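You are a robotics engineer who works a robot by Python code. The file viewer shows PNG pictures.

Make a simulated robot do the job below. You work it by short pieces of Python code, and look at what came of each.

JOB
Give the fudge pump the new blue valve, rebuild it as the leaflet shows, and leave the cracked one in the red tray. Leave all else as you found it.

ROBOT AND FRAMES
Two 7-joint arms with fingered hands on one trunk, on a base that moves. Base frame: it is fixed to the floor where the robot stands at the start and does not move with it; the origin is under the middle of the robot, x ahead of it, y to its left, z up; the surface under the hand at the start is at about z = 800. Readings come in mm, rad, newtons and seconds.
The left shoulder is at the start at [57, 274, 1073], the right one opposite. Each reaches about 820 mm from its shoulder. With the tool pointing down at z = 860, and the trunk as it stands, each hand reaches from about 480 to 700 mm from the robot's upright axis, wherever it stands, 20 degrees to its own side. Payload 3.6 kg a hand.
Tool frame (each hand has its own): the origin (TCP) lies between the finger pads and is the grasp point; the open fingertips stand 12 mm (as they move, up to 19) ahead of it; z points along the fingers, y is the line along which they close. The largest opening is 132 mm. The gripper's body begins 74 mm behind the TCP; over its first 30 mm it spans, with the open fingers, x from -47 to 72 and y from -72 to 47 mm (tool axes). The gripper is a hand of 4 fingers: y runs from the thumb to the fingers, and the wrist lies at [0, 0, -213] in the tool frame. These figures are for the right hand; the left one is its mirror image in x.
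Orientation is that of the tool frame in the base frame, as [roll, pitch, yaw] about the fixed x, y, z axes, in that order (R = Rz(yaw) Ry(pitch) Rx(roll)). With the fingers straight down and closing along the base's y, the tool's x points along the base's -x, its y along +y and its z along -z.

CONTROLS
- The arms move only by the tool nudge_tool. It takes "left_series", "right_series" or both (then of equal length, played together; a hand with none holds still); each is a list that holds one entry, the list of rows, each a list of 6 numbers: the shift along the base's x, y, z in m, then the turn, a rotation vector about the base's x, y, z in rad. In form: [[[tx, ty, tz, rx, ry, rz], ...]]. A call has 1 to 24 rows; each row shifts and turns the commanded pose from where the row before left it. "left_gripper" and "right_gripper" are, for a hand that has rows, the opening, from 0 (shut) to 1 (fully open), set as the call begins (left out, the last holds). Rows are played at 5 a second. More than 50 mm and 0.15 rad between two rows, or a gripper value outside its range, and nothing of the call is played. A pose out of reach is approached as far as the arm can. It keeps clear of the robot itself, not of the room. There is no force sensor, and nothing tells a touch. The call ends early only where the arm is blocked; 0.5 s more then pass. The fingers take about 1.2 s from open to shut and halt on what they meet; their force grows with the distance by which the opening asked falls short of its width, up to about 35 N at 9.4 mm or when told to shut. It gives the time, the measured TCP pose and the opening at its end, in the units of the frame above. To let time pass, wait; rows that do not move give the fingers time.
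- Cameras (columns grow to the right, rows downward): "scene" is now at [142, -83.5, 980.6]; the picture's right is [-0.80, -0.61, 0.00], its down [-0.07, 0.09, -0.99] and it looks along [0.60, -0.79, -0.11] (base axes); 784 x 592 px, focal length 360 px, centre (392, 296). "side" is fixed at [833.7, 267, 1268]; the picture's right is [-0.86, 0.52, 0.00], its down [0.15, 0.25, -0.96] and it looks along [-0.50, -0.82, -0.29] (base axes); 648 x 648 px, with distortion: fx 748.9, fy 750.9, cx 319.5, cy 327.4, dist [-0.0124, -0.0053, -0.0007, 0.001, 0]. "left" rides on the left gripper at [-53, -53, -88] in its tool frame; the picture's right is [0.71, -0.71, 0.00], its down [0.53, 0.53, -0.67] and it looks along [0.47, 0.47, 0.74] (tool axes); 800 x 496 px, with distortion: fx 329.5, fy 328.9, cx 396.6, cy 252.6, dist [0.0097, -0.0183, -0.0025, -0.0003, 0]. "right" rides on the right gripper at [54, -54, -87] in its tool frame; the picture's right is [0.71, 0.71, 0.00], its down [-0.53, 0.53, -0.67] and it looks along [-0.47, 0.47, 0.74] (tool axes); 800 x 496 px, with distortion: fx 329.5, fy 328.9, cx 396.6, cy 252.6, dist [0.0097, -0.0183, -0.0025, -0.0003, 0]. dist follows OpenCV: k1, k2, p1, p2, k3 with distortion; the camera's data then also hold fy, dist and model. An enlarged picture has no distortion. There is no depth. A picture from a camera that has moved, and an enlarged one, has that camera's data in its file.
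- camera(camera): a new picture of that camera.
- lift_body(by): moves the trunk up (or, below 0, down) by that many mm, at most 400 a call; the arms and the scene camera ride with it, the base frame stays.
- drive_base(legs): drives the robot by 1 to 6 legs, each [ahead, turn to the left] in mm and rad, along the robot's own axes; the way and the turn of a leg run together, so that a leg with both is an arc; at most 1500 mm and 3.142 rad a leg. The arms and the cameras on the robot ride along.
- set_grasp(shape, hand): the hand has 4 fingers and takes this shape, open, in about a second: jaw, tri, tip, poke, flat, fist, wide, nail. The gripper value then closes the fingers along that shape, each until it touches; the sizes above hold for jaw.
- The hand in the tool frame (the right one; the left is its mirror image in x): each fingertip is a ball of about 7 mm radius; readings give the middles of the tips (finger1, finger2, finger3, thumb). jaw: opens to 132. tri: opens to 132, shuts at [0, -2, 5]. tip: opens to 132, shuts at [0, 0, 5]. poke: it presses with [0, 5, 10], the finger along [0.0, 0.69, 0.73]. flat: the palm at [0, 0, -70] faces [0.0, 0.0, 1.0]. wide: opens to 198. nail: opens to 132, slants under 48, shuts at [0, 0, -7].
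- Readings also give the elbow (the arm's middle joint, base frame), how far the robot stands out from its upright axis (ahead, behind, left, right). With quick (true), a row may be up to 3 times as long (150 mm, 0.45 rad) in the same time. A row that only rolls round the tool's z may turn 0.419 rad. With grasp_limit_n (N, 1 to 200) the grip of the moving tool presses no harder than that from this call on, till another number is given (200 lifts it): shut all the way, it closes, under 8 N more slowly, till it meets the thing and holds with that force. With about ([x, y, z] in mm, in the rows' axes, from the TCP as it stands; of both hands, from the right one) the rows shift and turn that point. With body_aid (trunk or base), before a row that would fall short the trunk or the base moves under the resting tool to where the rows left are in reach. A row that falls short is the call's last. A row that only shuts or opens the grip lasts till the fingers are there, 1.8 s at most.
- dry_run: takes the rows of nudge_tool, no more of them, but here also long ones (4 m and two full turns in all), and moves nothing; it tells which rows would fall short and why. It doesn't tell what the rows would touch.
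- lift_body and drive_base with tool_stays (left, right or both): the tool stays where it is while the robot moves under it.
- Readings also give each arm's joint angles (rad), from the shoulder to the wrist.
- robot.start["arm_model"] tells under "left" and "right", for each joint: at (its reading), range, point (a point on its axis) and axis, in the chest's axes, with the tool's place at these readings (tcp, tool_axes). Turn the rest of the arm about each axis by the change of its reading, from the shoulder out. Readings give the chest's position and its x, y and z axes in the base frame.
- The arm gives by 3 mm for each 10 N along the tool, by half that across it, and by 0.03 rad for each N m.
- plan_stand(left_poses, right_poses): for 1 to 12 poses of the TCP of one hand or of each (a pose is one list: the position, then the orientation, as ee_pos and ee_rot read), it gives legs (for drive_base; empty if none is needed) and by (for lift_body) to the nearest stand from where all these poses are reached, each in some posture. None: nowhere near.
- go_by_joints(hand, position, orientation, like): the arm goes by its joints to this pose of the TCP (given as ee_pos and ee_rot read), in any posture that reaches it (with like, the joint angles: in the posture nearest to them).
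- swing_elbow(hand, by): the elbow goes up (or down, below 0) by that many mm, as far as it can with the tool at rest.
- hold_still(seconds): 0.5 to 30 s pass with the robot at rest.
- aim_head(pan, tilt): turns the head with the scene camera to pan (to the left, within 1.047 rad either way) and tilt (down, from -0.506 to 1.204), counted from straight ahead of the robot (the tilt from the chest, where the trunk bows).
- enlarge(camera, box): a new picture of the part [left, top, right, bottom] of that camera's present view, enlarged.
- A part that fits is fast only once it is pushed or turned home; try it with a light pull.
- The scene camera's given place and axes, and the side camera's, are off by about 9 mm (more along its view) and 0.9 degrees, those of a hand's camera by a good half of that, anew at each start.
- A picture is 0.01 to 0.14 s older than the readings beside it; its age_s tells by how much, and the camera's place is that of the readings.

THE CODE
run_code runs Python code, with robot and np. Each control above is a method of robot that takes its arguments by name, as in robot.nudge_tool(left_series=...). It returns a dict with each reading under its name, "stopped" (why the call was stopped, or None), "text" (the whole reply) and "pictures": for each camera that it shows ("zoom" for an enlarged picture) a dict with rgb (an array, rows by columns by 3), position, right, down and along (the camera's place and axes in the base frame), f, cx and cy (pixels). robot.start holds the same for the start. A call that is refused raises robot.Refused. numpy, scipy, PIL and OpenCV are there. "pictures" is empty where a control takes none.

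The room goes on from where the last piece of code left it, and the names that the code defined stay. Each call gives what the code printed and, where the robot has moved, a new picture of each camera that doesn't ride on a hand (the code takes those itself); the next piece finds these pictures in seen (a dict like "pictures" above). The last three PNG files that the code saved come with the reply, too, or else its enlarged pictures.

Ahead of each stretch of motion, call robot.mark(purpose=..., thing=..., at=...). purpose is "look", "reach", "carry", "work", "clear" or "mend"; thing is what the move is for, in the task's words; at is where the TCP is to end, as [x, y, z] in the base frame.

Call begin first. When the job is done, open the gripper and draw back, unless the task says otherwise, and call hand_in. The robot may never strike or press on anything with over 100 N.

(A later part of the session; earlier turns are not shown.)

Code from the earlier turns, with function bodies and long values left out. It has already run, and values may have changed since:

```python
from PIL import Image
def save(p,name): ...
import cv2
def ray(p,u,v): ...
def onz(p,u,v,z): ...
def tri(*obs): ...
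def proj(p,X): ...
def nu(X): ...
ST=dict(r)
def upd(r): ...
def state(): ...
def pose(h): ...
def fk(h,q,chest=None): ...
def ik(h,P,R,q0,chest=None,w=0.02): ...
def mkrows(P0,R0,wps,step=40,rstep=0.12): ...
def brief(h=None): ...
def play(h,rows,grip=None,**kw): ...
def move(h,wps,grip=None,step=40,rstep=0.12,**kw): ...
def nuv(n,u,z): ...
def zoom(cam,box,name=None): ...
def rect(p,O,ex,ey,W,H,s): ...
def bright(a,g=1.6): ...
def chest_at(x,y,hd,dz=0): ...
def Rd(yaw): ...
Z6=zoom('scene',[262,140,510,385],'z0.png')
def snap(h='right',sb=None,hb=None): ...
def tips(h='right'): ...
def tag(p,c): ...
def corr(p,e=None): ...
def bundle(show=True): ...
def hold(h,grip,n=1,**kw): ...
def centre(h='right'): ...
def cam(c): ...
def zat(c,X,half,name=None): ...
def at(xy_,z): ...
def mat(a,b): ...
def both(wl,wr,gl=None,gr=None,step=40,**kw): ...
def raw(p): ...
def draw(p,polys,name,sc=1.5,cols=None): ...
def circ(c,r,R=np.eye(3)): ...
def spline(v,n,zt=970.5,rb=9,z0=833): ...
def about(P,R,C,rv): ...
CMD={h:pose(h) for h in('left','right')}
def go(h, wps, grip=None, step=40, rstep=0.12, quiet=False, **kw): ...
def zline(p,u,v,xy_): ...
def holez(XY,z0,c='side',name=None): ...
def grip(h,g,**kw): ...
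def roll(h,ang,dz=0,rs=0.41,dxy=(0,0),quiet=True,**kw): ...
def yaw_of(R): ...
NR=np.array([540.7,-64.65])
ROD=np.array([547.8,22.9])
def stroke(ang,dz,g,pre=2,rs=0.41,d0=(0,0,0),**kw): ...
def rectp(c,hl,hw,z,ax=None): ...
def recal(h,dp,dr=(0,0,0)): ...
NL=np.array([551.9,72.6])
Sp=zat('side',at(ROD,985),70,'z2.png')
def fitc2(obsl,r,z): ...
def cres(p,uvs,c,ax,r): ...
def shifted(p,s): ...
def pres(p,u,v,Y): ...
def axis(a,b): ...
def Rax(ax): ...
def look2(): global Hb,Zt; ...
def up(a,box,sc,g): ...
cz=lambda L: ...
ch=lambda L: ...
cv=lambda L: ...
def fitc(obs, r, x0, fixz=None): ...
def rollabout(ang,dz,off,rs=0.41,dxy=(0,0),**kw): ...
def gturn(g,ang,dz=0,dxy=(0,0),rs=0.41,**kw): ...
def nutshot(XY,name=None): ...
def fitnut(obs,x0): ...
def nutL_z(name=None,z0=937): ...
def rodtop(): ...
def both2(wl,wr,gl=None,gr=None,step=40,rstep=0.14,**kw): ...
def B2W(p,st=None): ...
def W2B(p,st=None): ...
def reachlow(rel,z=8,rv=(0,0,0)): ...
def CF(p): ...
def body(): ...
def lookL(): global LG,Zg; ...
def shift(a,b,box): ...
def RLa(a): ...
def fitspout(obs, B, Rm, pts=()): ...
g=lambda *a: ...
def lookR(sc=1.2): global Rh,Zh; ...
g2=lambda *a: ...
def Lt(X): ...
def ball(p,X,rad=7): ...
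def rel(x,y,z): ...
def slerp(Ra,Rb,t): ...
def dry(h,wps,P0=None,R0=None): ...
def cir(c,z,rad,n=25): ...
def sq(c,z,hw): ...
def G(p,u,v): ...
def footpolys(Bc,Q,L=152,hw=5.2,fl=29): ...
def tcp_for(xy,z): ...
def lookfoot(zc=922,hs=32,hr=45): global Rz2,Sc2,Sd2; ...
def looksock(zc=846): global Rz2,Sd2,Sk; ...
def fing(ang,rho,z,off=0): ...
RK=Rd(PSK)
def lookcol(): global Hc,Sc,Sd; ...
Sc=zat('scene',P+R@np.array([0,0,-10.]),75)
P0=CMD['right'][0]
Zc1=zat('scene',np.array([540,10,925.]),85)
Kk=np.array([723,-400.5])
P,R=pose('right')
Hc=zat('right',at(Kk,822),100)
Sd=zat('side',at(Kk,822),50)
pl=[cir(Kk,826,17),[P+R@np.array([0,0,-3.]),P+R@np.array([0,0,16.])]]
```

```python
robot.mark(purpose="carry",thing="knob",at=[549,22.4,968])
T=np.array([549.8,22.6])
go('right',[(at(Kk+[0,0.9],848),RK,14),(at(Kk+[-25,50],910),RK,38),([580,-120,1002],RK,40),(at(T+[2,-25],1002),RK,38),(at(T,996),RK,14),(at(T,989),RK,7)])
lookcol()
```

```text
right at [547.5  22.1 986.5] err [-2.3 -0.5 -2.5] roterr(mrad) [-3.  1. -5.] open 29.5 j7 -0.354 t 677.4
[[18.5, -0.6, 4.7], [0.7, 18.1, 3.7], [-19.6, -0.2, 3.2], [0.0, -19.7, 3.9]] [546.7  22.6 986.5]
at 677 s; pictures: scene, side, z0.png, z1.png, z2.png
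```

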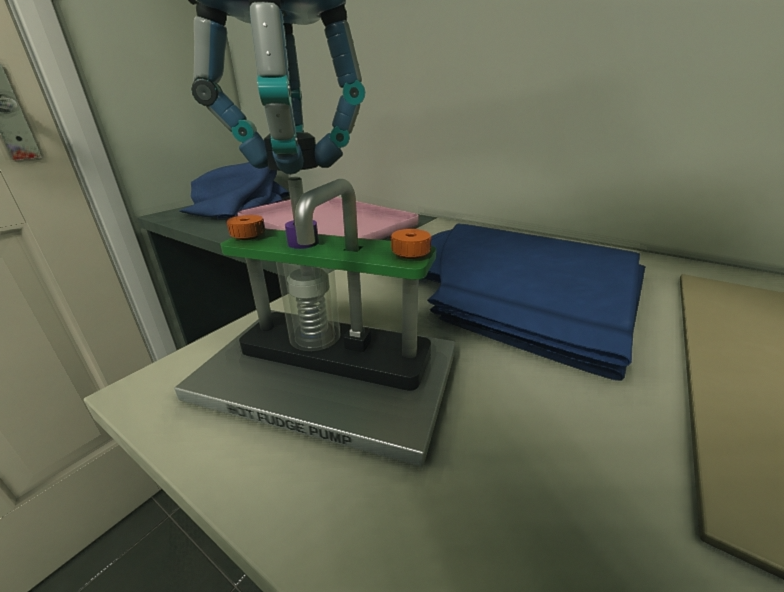

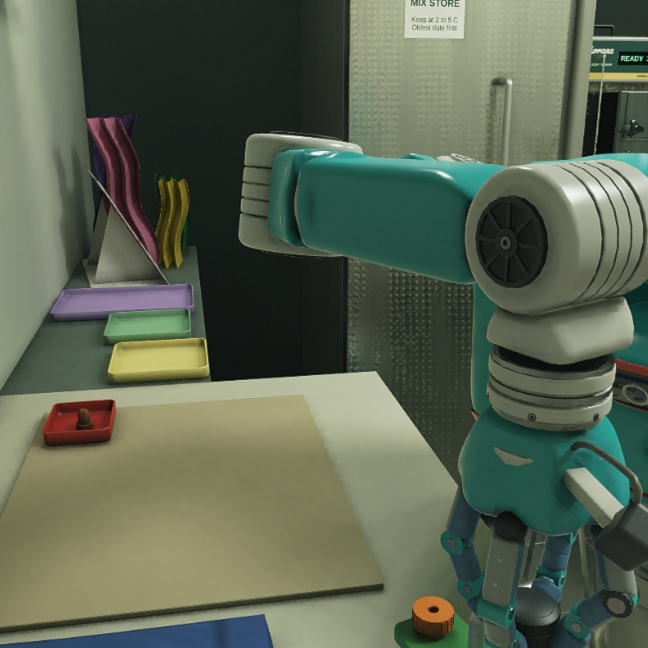

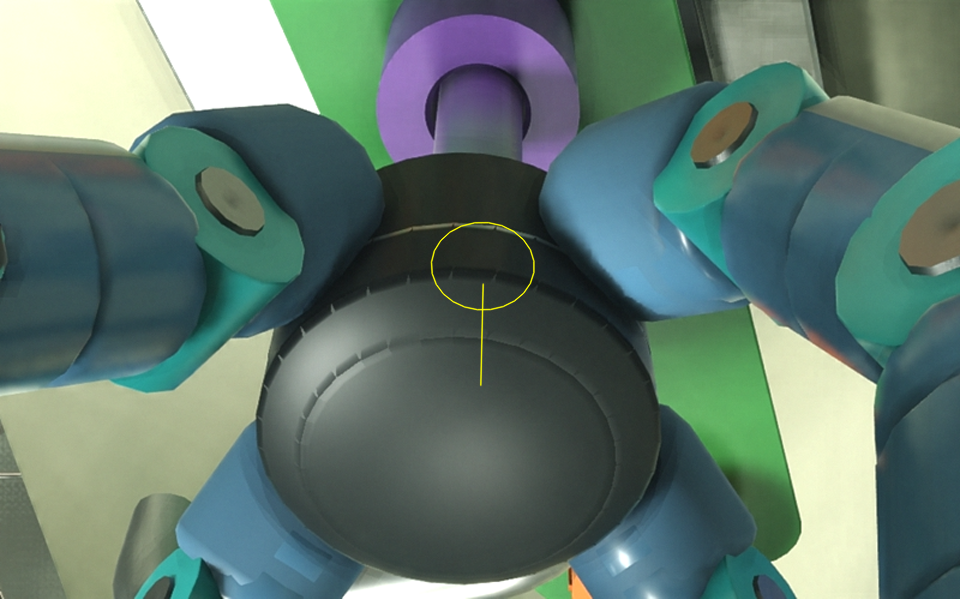

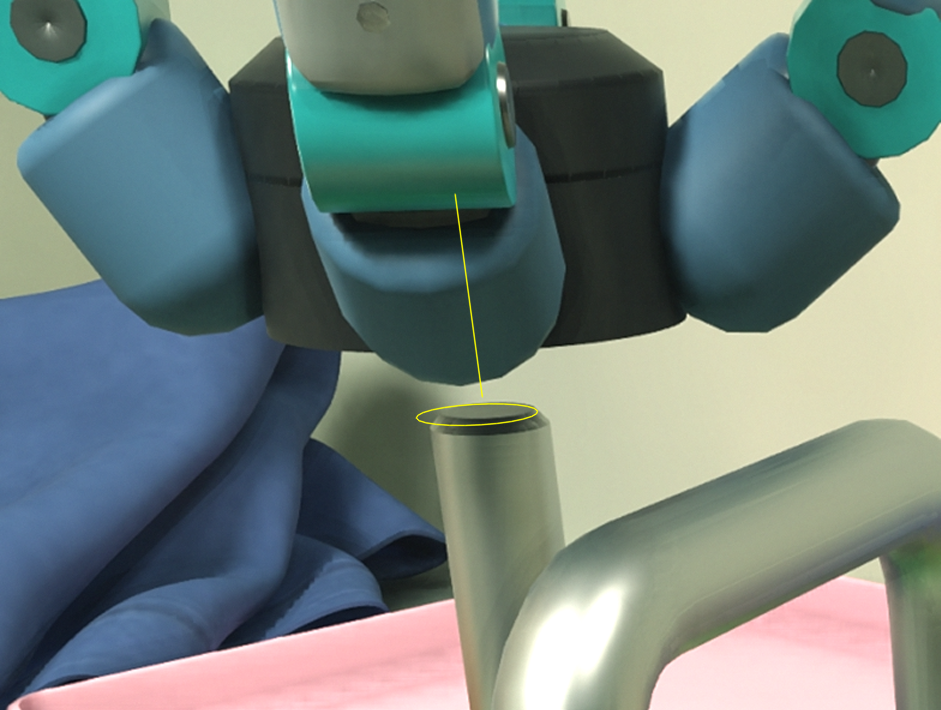

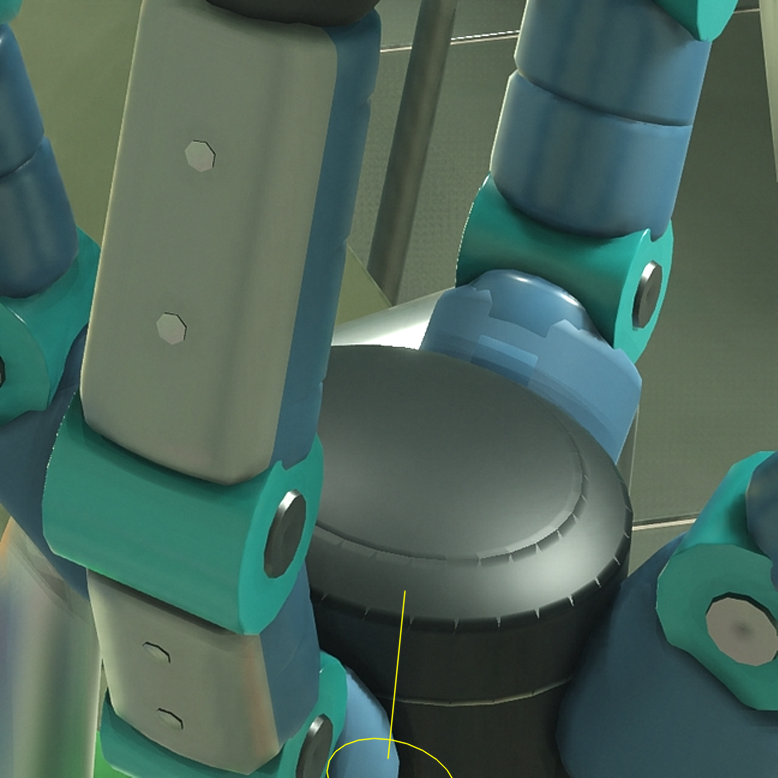

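```python
def lookknob(name='z0.png'):
    global Sp
    Sp=zat('scene',np.array([547,22,925.]),105)
    P,R=pose('right')
    q=dict(Sp);q['rgb']=bright(np.asarray(Sp['rgb']),1.5)
    draw(q,[cir(ROD,z,13)[7:19] for z in (860,870,880,890)]+[cir(ROD,955,17)[7:19]],name,1.3)
    print(P,ST['right_fingertips'])
lookknob('z1.png')
P0=CMD['right'][0]
go('right',[(P0+[1.3,0.5,-3],RK,3),(P0+[1.3,0.5,-16],RK,3)])
lookknob('z0.png')
P,R=pose('right');Hc=zat('right',P+R@np.array([0,0,14.]),95);Image.fromarray(bright(np.asarray(Hc['rgb']),1.5)).save('z2.png')
```

```text
[547.5  22.1 986.5] [[18.5, -0.6, 4.7], [0.7, 18.1, 3.7], [-19.6, -0.2, 3.2], [0.0, -19.7, 3.9]]
right at [549.8  21.3 972.2] err [-1.3 -1.8 -0.8] roterr(mrad) [-2. -1. -5.] open 29.5 j7 -0.356 t 679.3
[549.8  21.3 972.2] [[18.6, -0.2, 3.6], [0.7, 18.1, 3.7], [-19.6, -0.2, 3.2], [0.0, -19.7, 3.9]]
at 679 s; pictures: scene, side, z1.png, z0.png, z2.png
```

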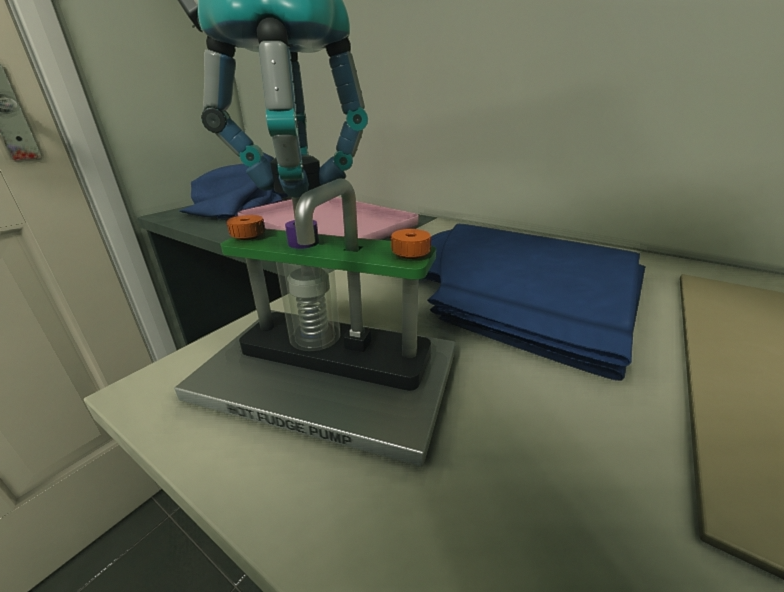

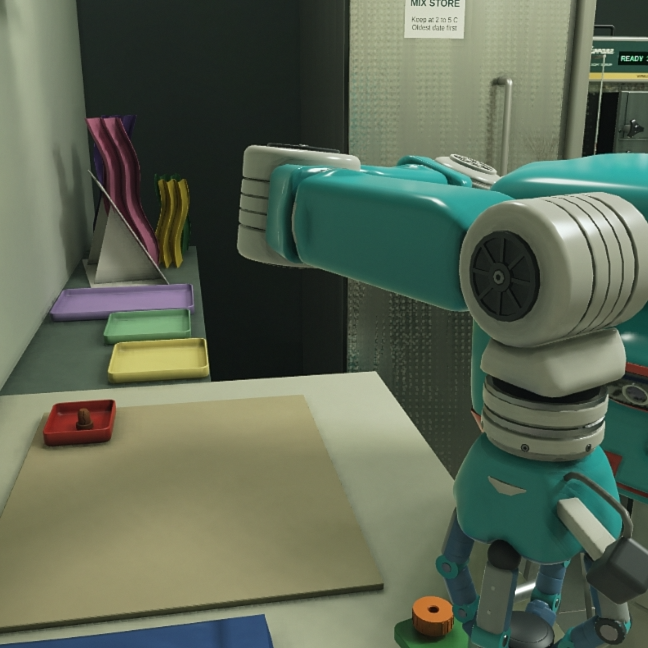

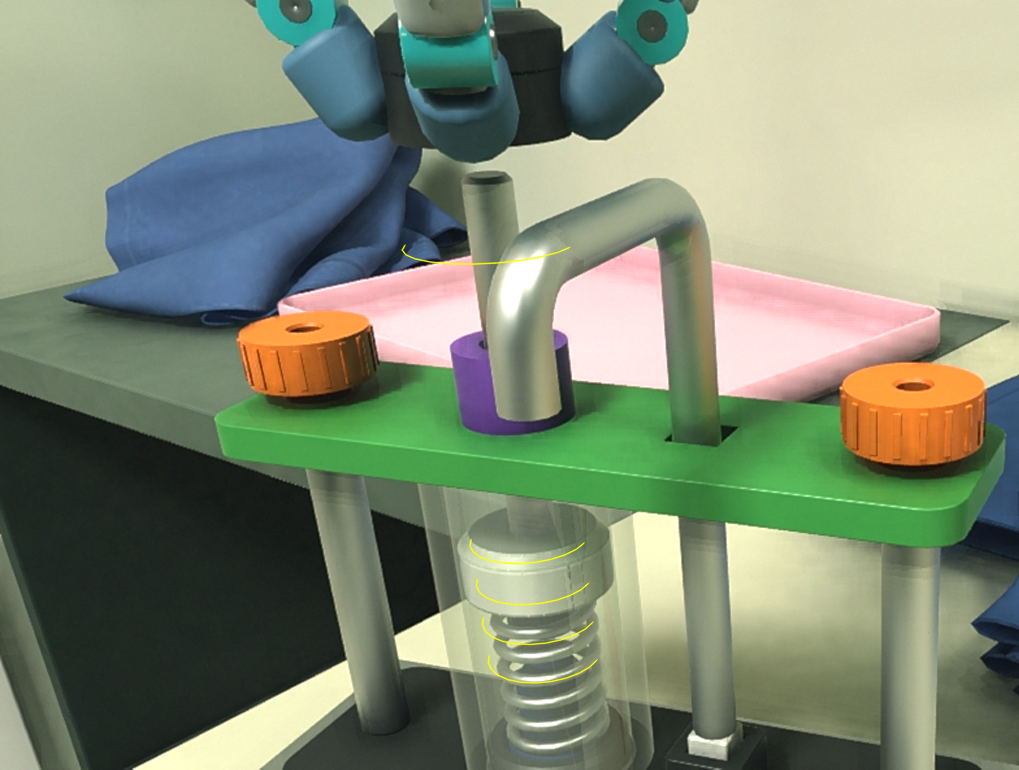

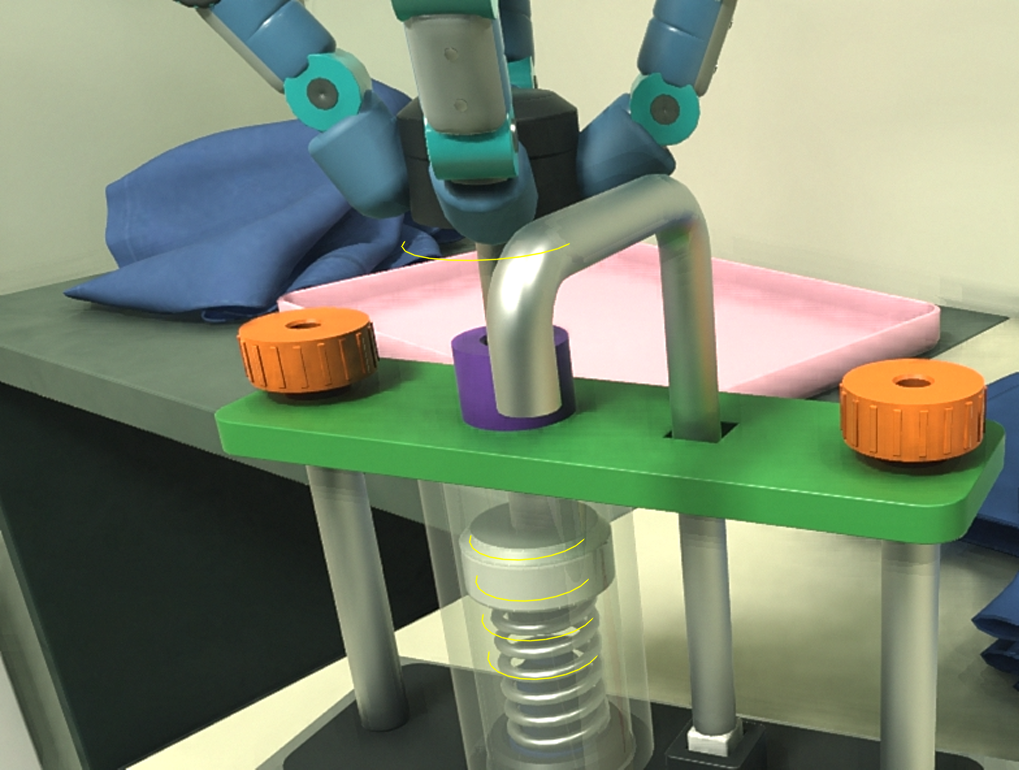

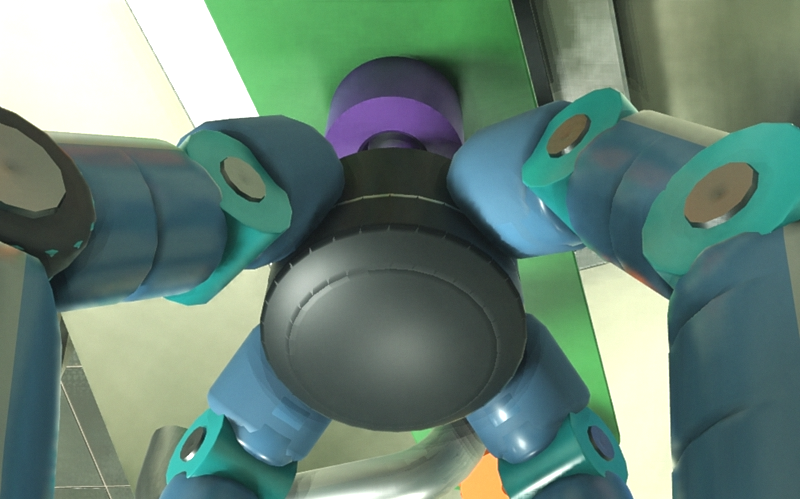

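```python
robot.mark(purpose="work",thing="knob",at=[549,22,955])
P0=CMD['right'][0]
go('right',[(P0+[-0.5,0.7,-18],RK,3)])
lookknob('z0.png')
```

```text
right at [549.8  23.5 965.7] err [-0.8 -0.3 10.7] roterr(mrad) [ 8. -5. -4.] open 30.7 j7 -0.356 t 681.0
[549.8  23.5 965.7] [[18.6, -0.2, 3.6], [-0.2, 17.5, 3.1], [-19.3, 0.5, 3.1], [0.0, -19.7, 3.9]]
at 681 s; pictures: scene, side, z0.png
```

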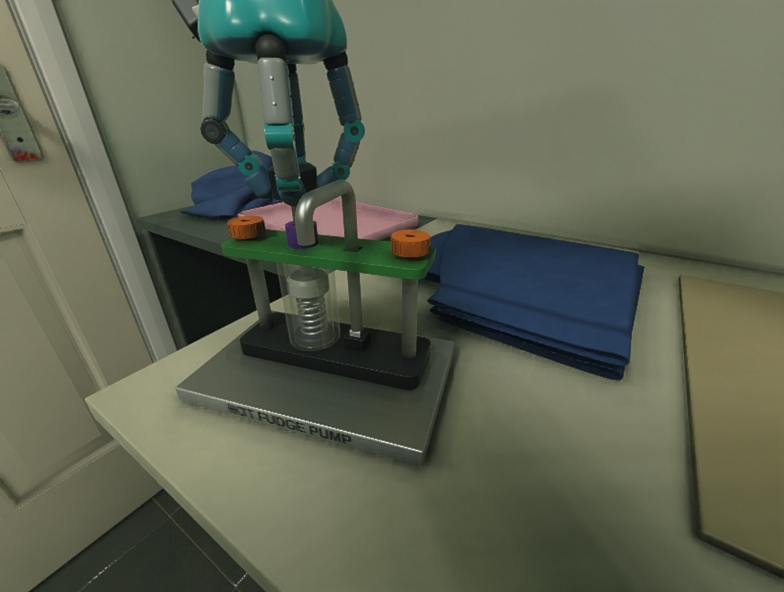

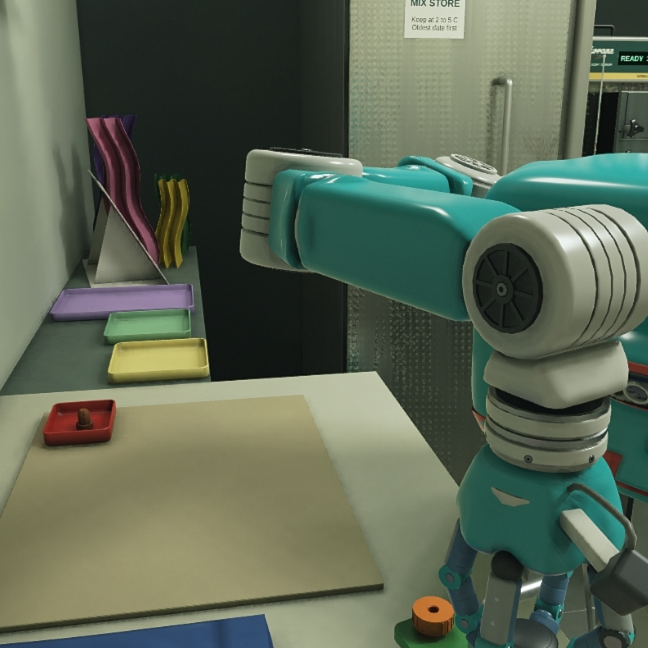

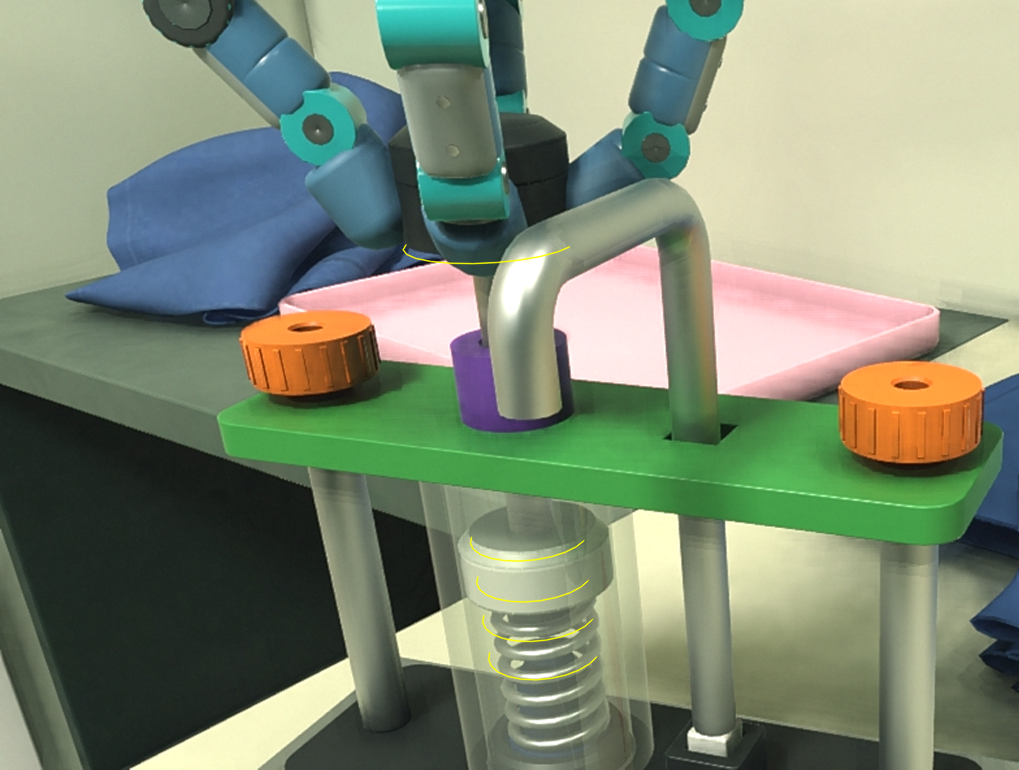

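```python
Sp_seated=Sp
P0=CMD['right'][0]
go('right',[(np.array([P0[0]-0.3,P0[1]-0.6,966]),RK,6),(np.array([P0[0]-0.3,P0[1]-0.6,972.5]),RK,3)])
lookknob('z0.png')
```

```text
right at [548.9  22.4 970.6] err [-1.4 -0.8 -1.9] roterr(mrad) [-1. -1. -3.] open 30.1 j7 -0.354 t 682.4
[548.9  22.4 970.6] [[18.6, -0.2, 3.6], [-0.9, 20.1, 4.6], [-19.9, 0.7, 4.4], [0.0, -19.7, 3.9]]
at 682 s; pictures: scene, side, z0.png
```

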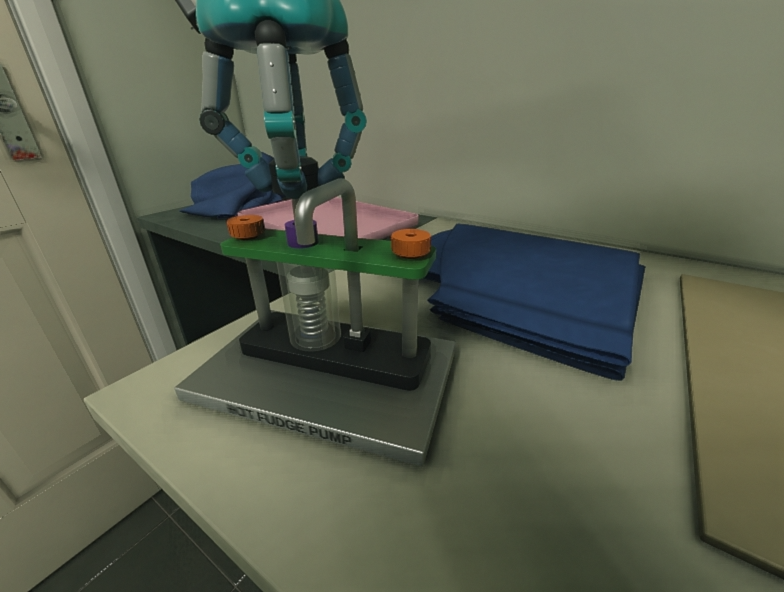

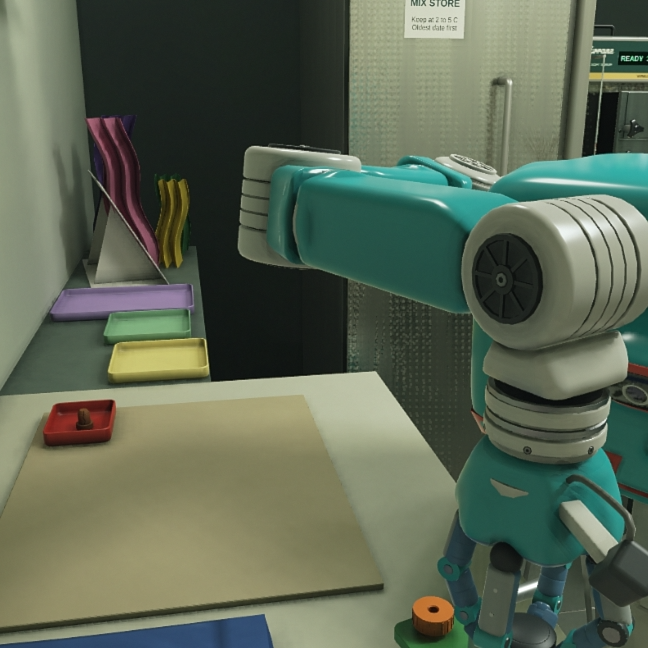

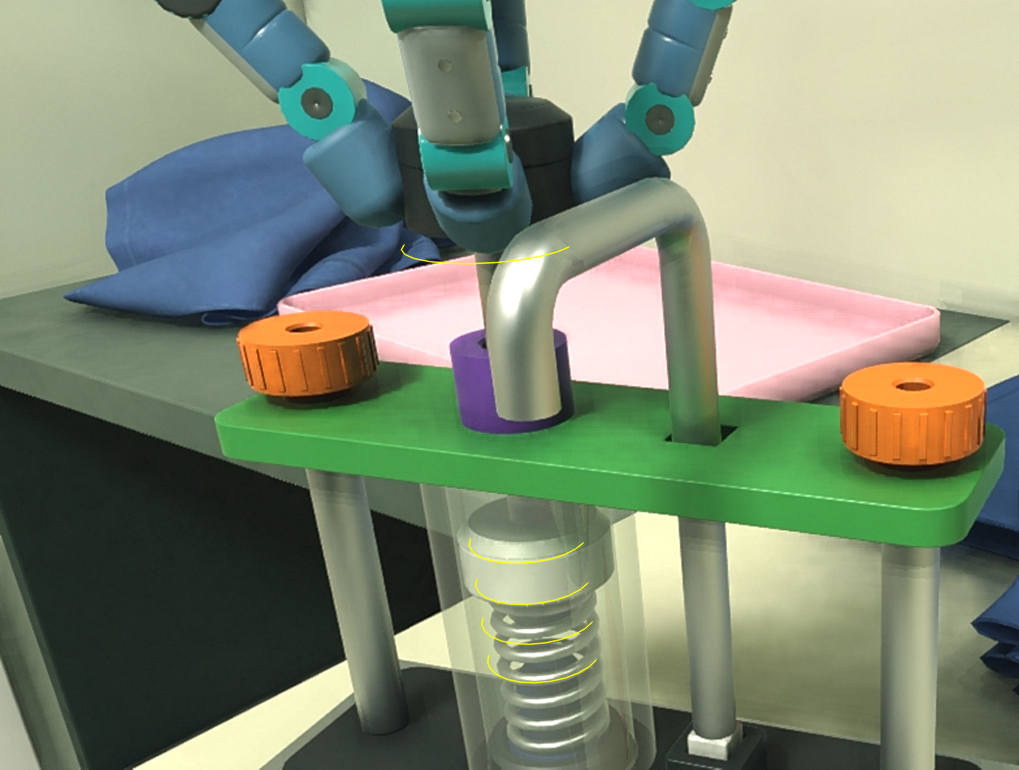

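```python
def strip(p,X0,zs,w=22,name=None):
    # rectified view on the upright plane through X0 that faces the camera
    d=X0-p['position'];d[2]=0;d/=np.linalg.norm(d);l=np.array([d[1],-d[0],0])
    us=np.arange(-w,w,0.125);Z=np.arange(zs[1],zs[0],-0.125)
    Pp=X0[None,None,:]*[1,1,0]+us[None,:,None]*l+Z[:,None,None]*np.array([0,0,1.])
    q=Pp-p['position'];x=q@p['right']/(q@p['along']);y=q@p['down']/(q@p['along'])
    im=cv2.remap(bright(np.asarray(p['rgb']),1.6),(p['cx']+p['f']*x).astype('float32'),(p['cy']+p.get('fy',p['f'])*y).astype('float32'),cv2.INTER_CUBIC)
    for z in range(int(zs[0]//10*10+10),int(zs[1]),10):
        r_=int((zs[1]-z)*8);cv2.line(im,(0,r_),(14,r_),(255,255,0));cv2.putText(im,str(z),(16,r_+4),0,0.35,(255,255,0))
    return im
X0=np.array([547.5,22.5,0.])
Image.fromarray(np.hstack([strip(p,X0,(850,990)) for p in (Sp_seated,Sp)])).save('z0.png')
```

```text
at 682 s; pictures: z0.png
```

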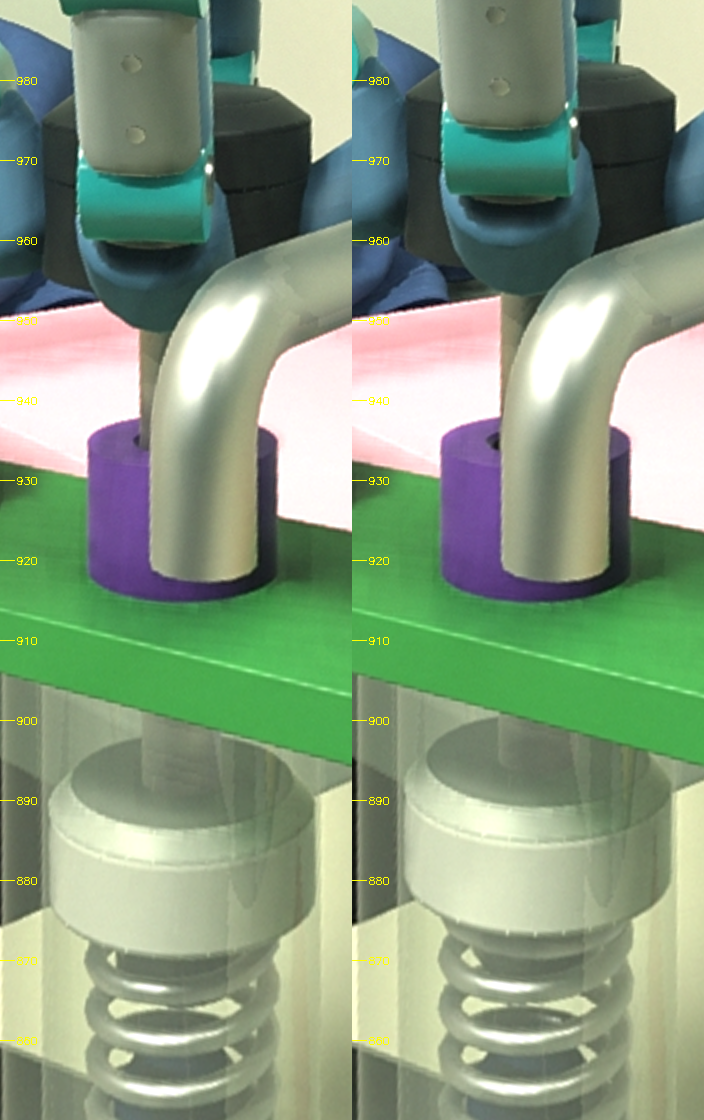

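```python
P0=CMD['right'][0]
go('right',[(np.array([P0[0],P0[1],966.5]),RK,3)])
robot.mark(purpose="clear",thing="knob",at=[520,-230,1030])
hold('right',0.35)
go('right',[(np.array([P0[0],P0[1]+0.5,990]),RK,12),(np.array([P0[0],P0[1],1015]),RK,25)])
go('right',[([540,-60,1030],RK,40),([520,-260,1030],RK,45)],grip=0.7)
Fin=zat('scene',np.array([545,5,900.]),135);save(Fin,'z0.png')
Spf=zat('scene',np.array([547,22,910.]),110)
Image.fromarray(np.hstack([strip(p,X0,(825,990)) for p in (corr(Z6),Spf)])).save('z1.png')
Tr=zat('side',np.array([660,-690,815.]),50) if False else None
print(ST['right_opening'],ST['left_opening'])
```

```text
right at [549.1  22.9 967. ] err [-1.2 -0.3  0.5] roterr(mrad) [ 1. -2. -3.] open 29.8 j7 -0.353 t 683.3
right pos [550.0, 22.8, 964.5] rot [3.14, 0.0, 0.377] open 47.6 q [1.749, 0.239, -1.3, 1.255, -1.452, 1.569, -0.353]
 tips [[29.0, 0.0, 4.7], [0.5, 30.4, 4.4], [-28.8, 0.2, 5.4], [-0.2, -29.2, 5.1]] centre [550.3  22.3 964.5]
right at [ 549.8   22.7 1014.3] err [-0.5 -0.5 -0.7] roterr(mrad) [-1. -1. -3.] open 46.0 j7 -0.372 t 685.6
right at [ 515.7 -263.1 1029.1] err [-4.3 -3.1 -0.9] roterr(mrad) [ 1. -2. -1.] open 91.8 j7 -0.304 t 687.7
91.8 47.0
at 688 s; pictures: scene, side, z0.png, z1.png
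```

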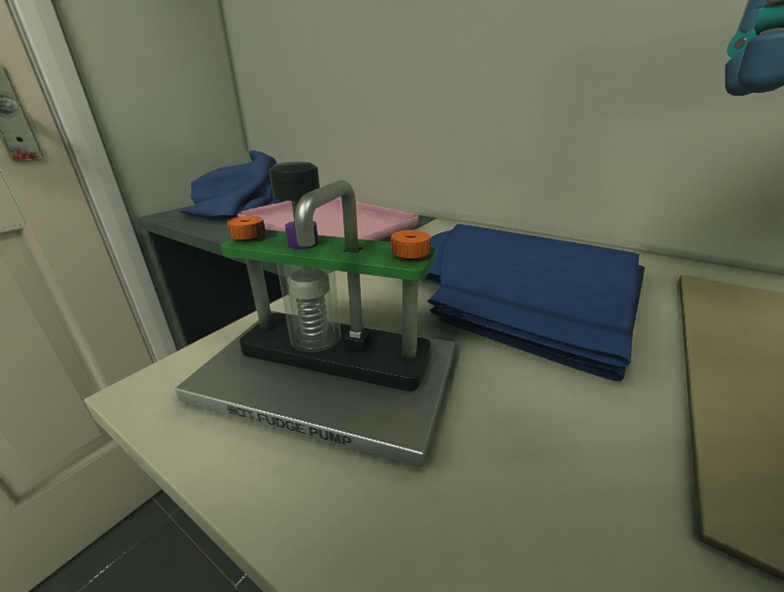

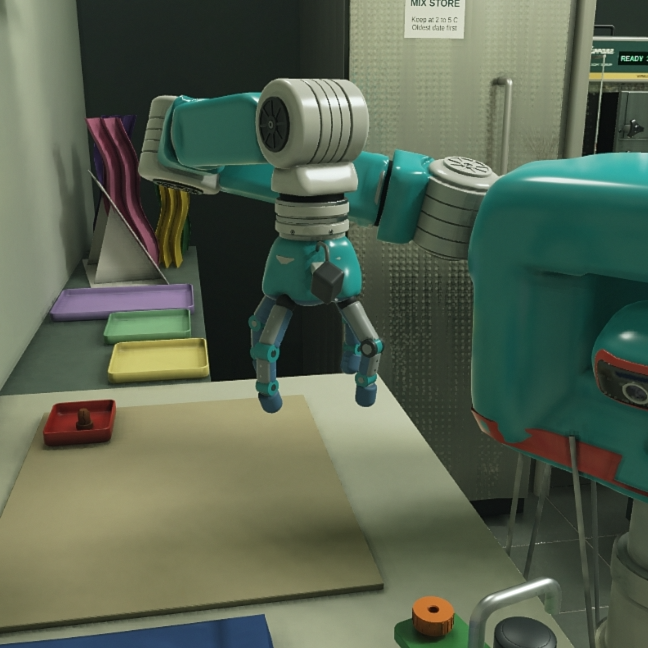

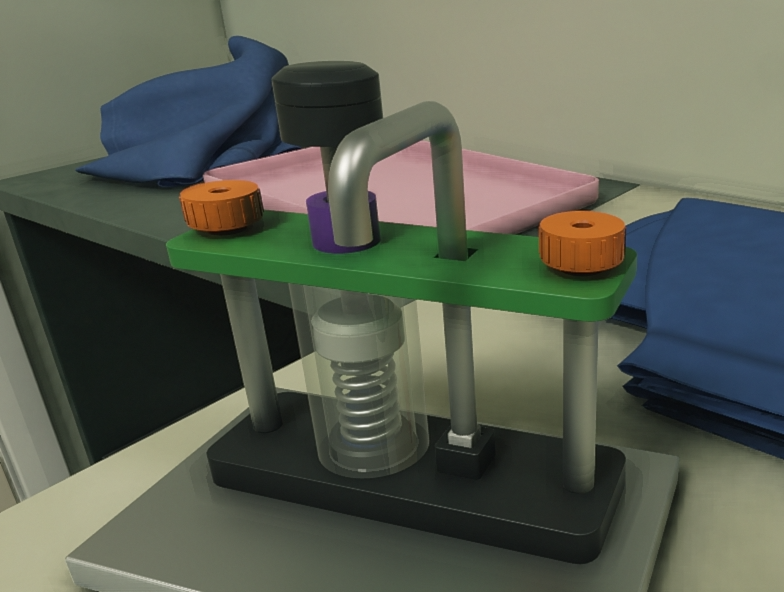

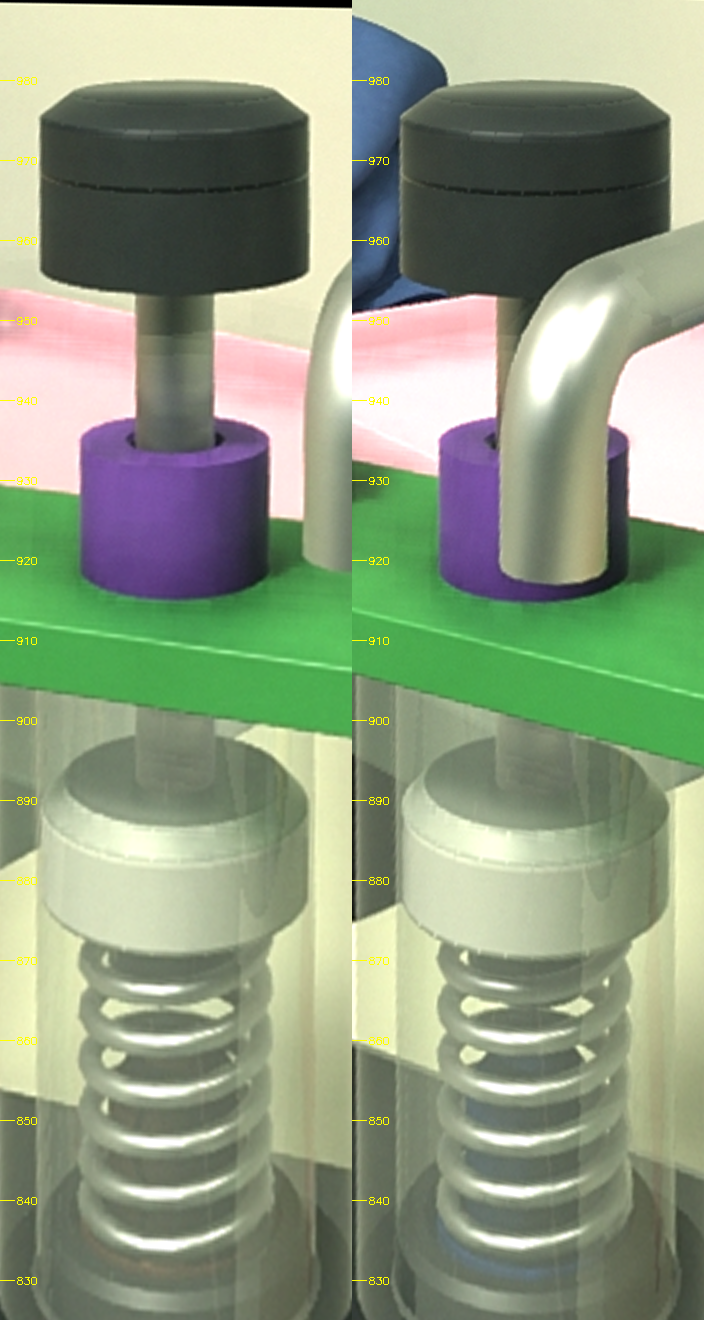

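```python
now=cam('side');a=np.asarray(robot.start['pictures']['side']['rgb']);b=np.asarray(now['rgb'])
Image.fromarray(np.hstack([a,b]).astype('uint8')).save('z0.png')
T_=zoom('side',[30,375,130,475]);Image.fromarray(bright(np.asarray(T_['rgb']),1.5)).save('z1.png')
for nm,c_ in(('NR',NR),('NL',NL)):pass
Image.fromarray(np.hstack([strip(p,np.array([c_[0],c_[1],0.]),(895,945)) for c_ in (NL,NR) for p in (corr(Z6),Fin)])).save('z2.png')
```

```text
at 688 s; pictures: z0.png, z1.png, z2.png
```

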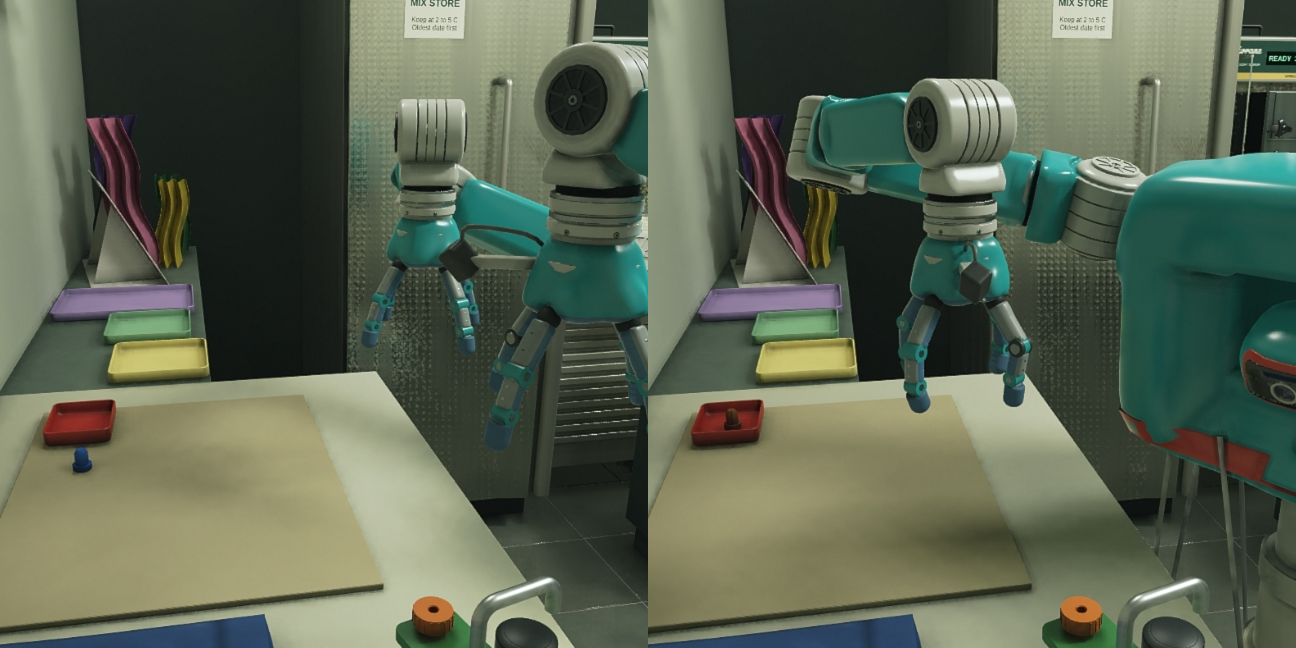

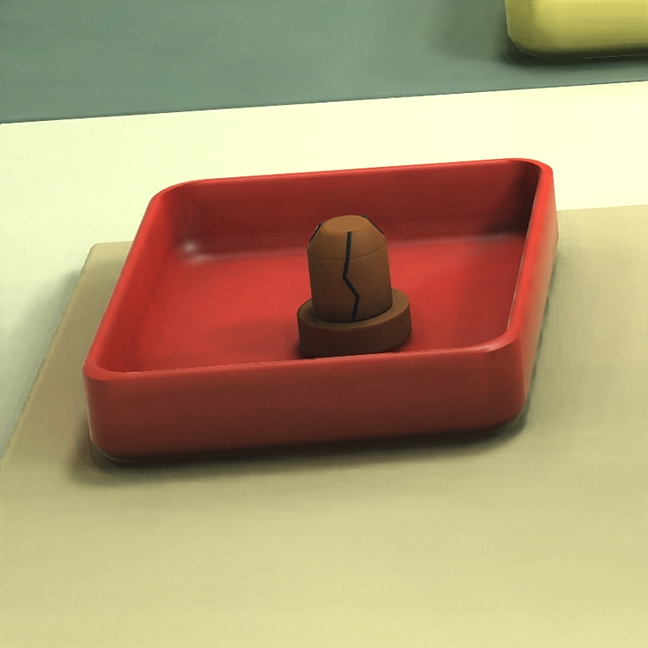

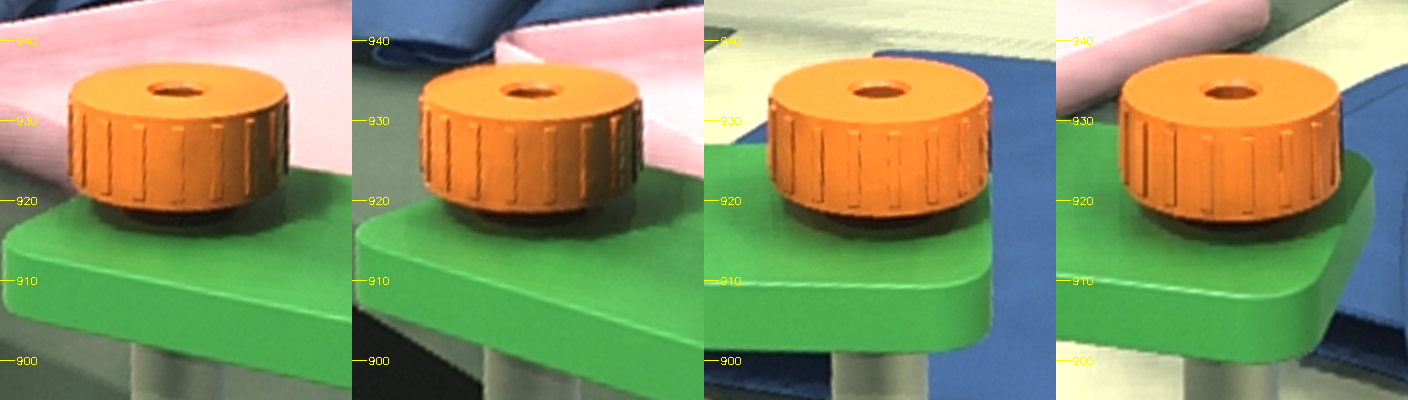

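Request:
hand_in()

```text
Handed in.
```

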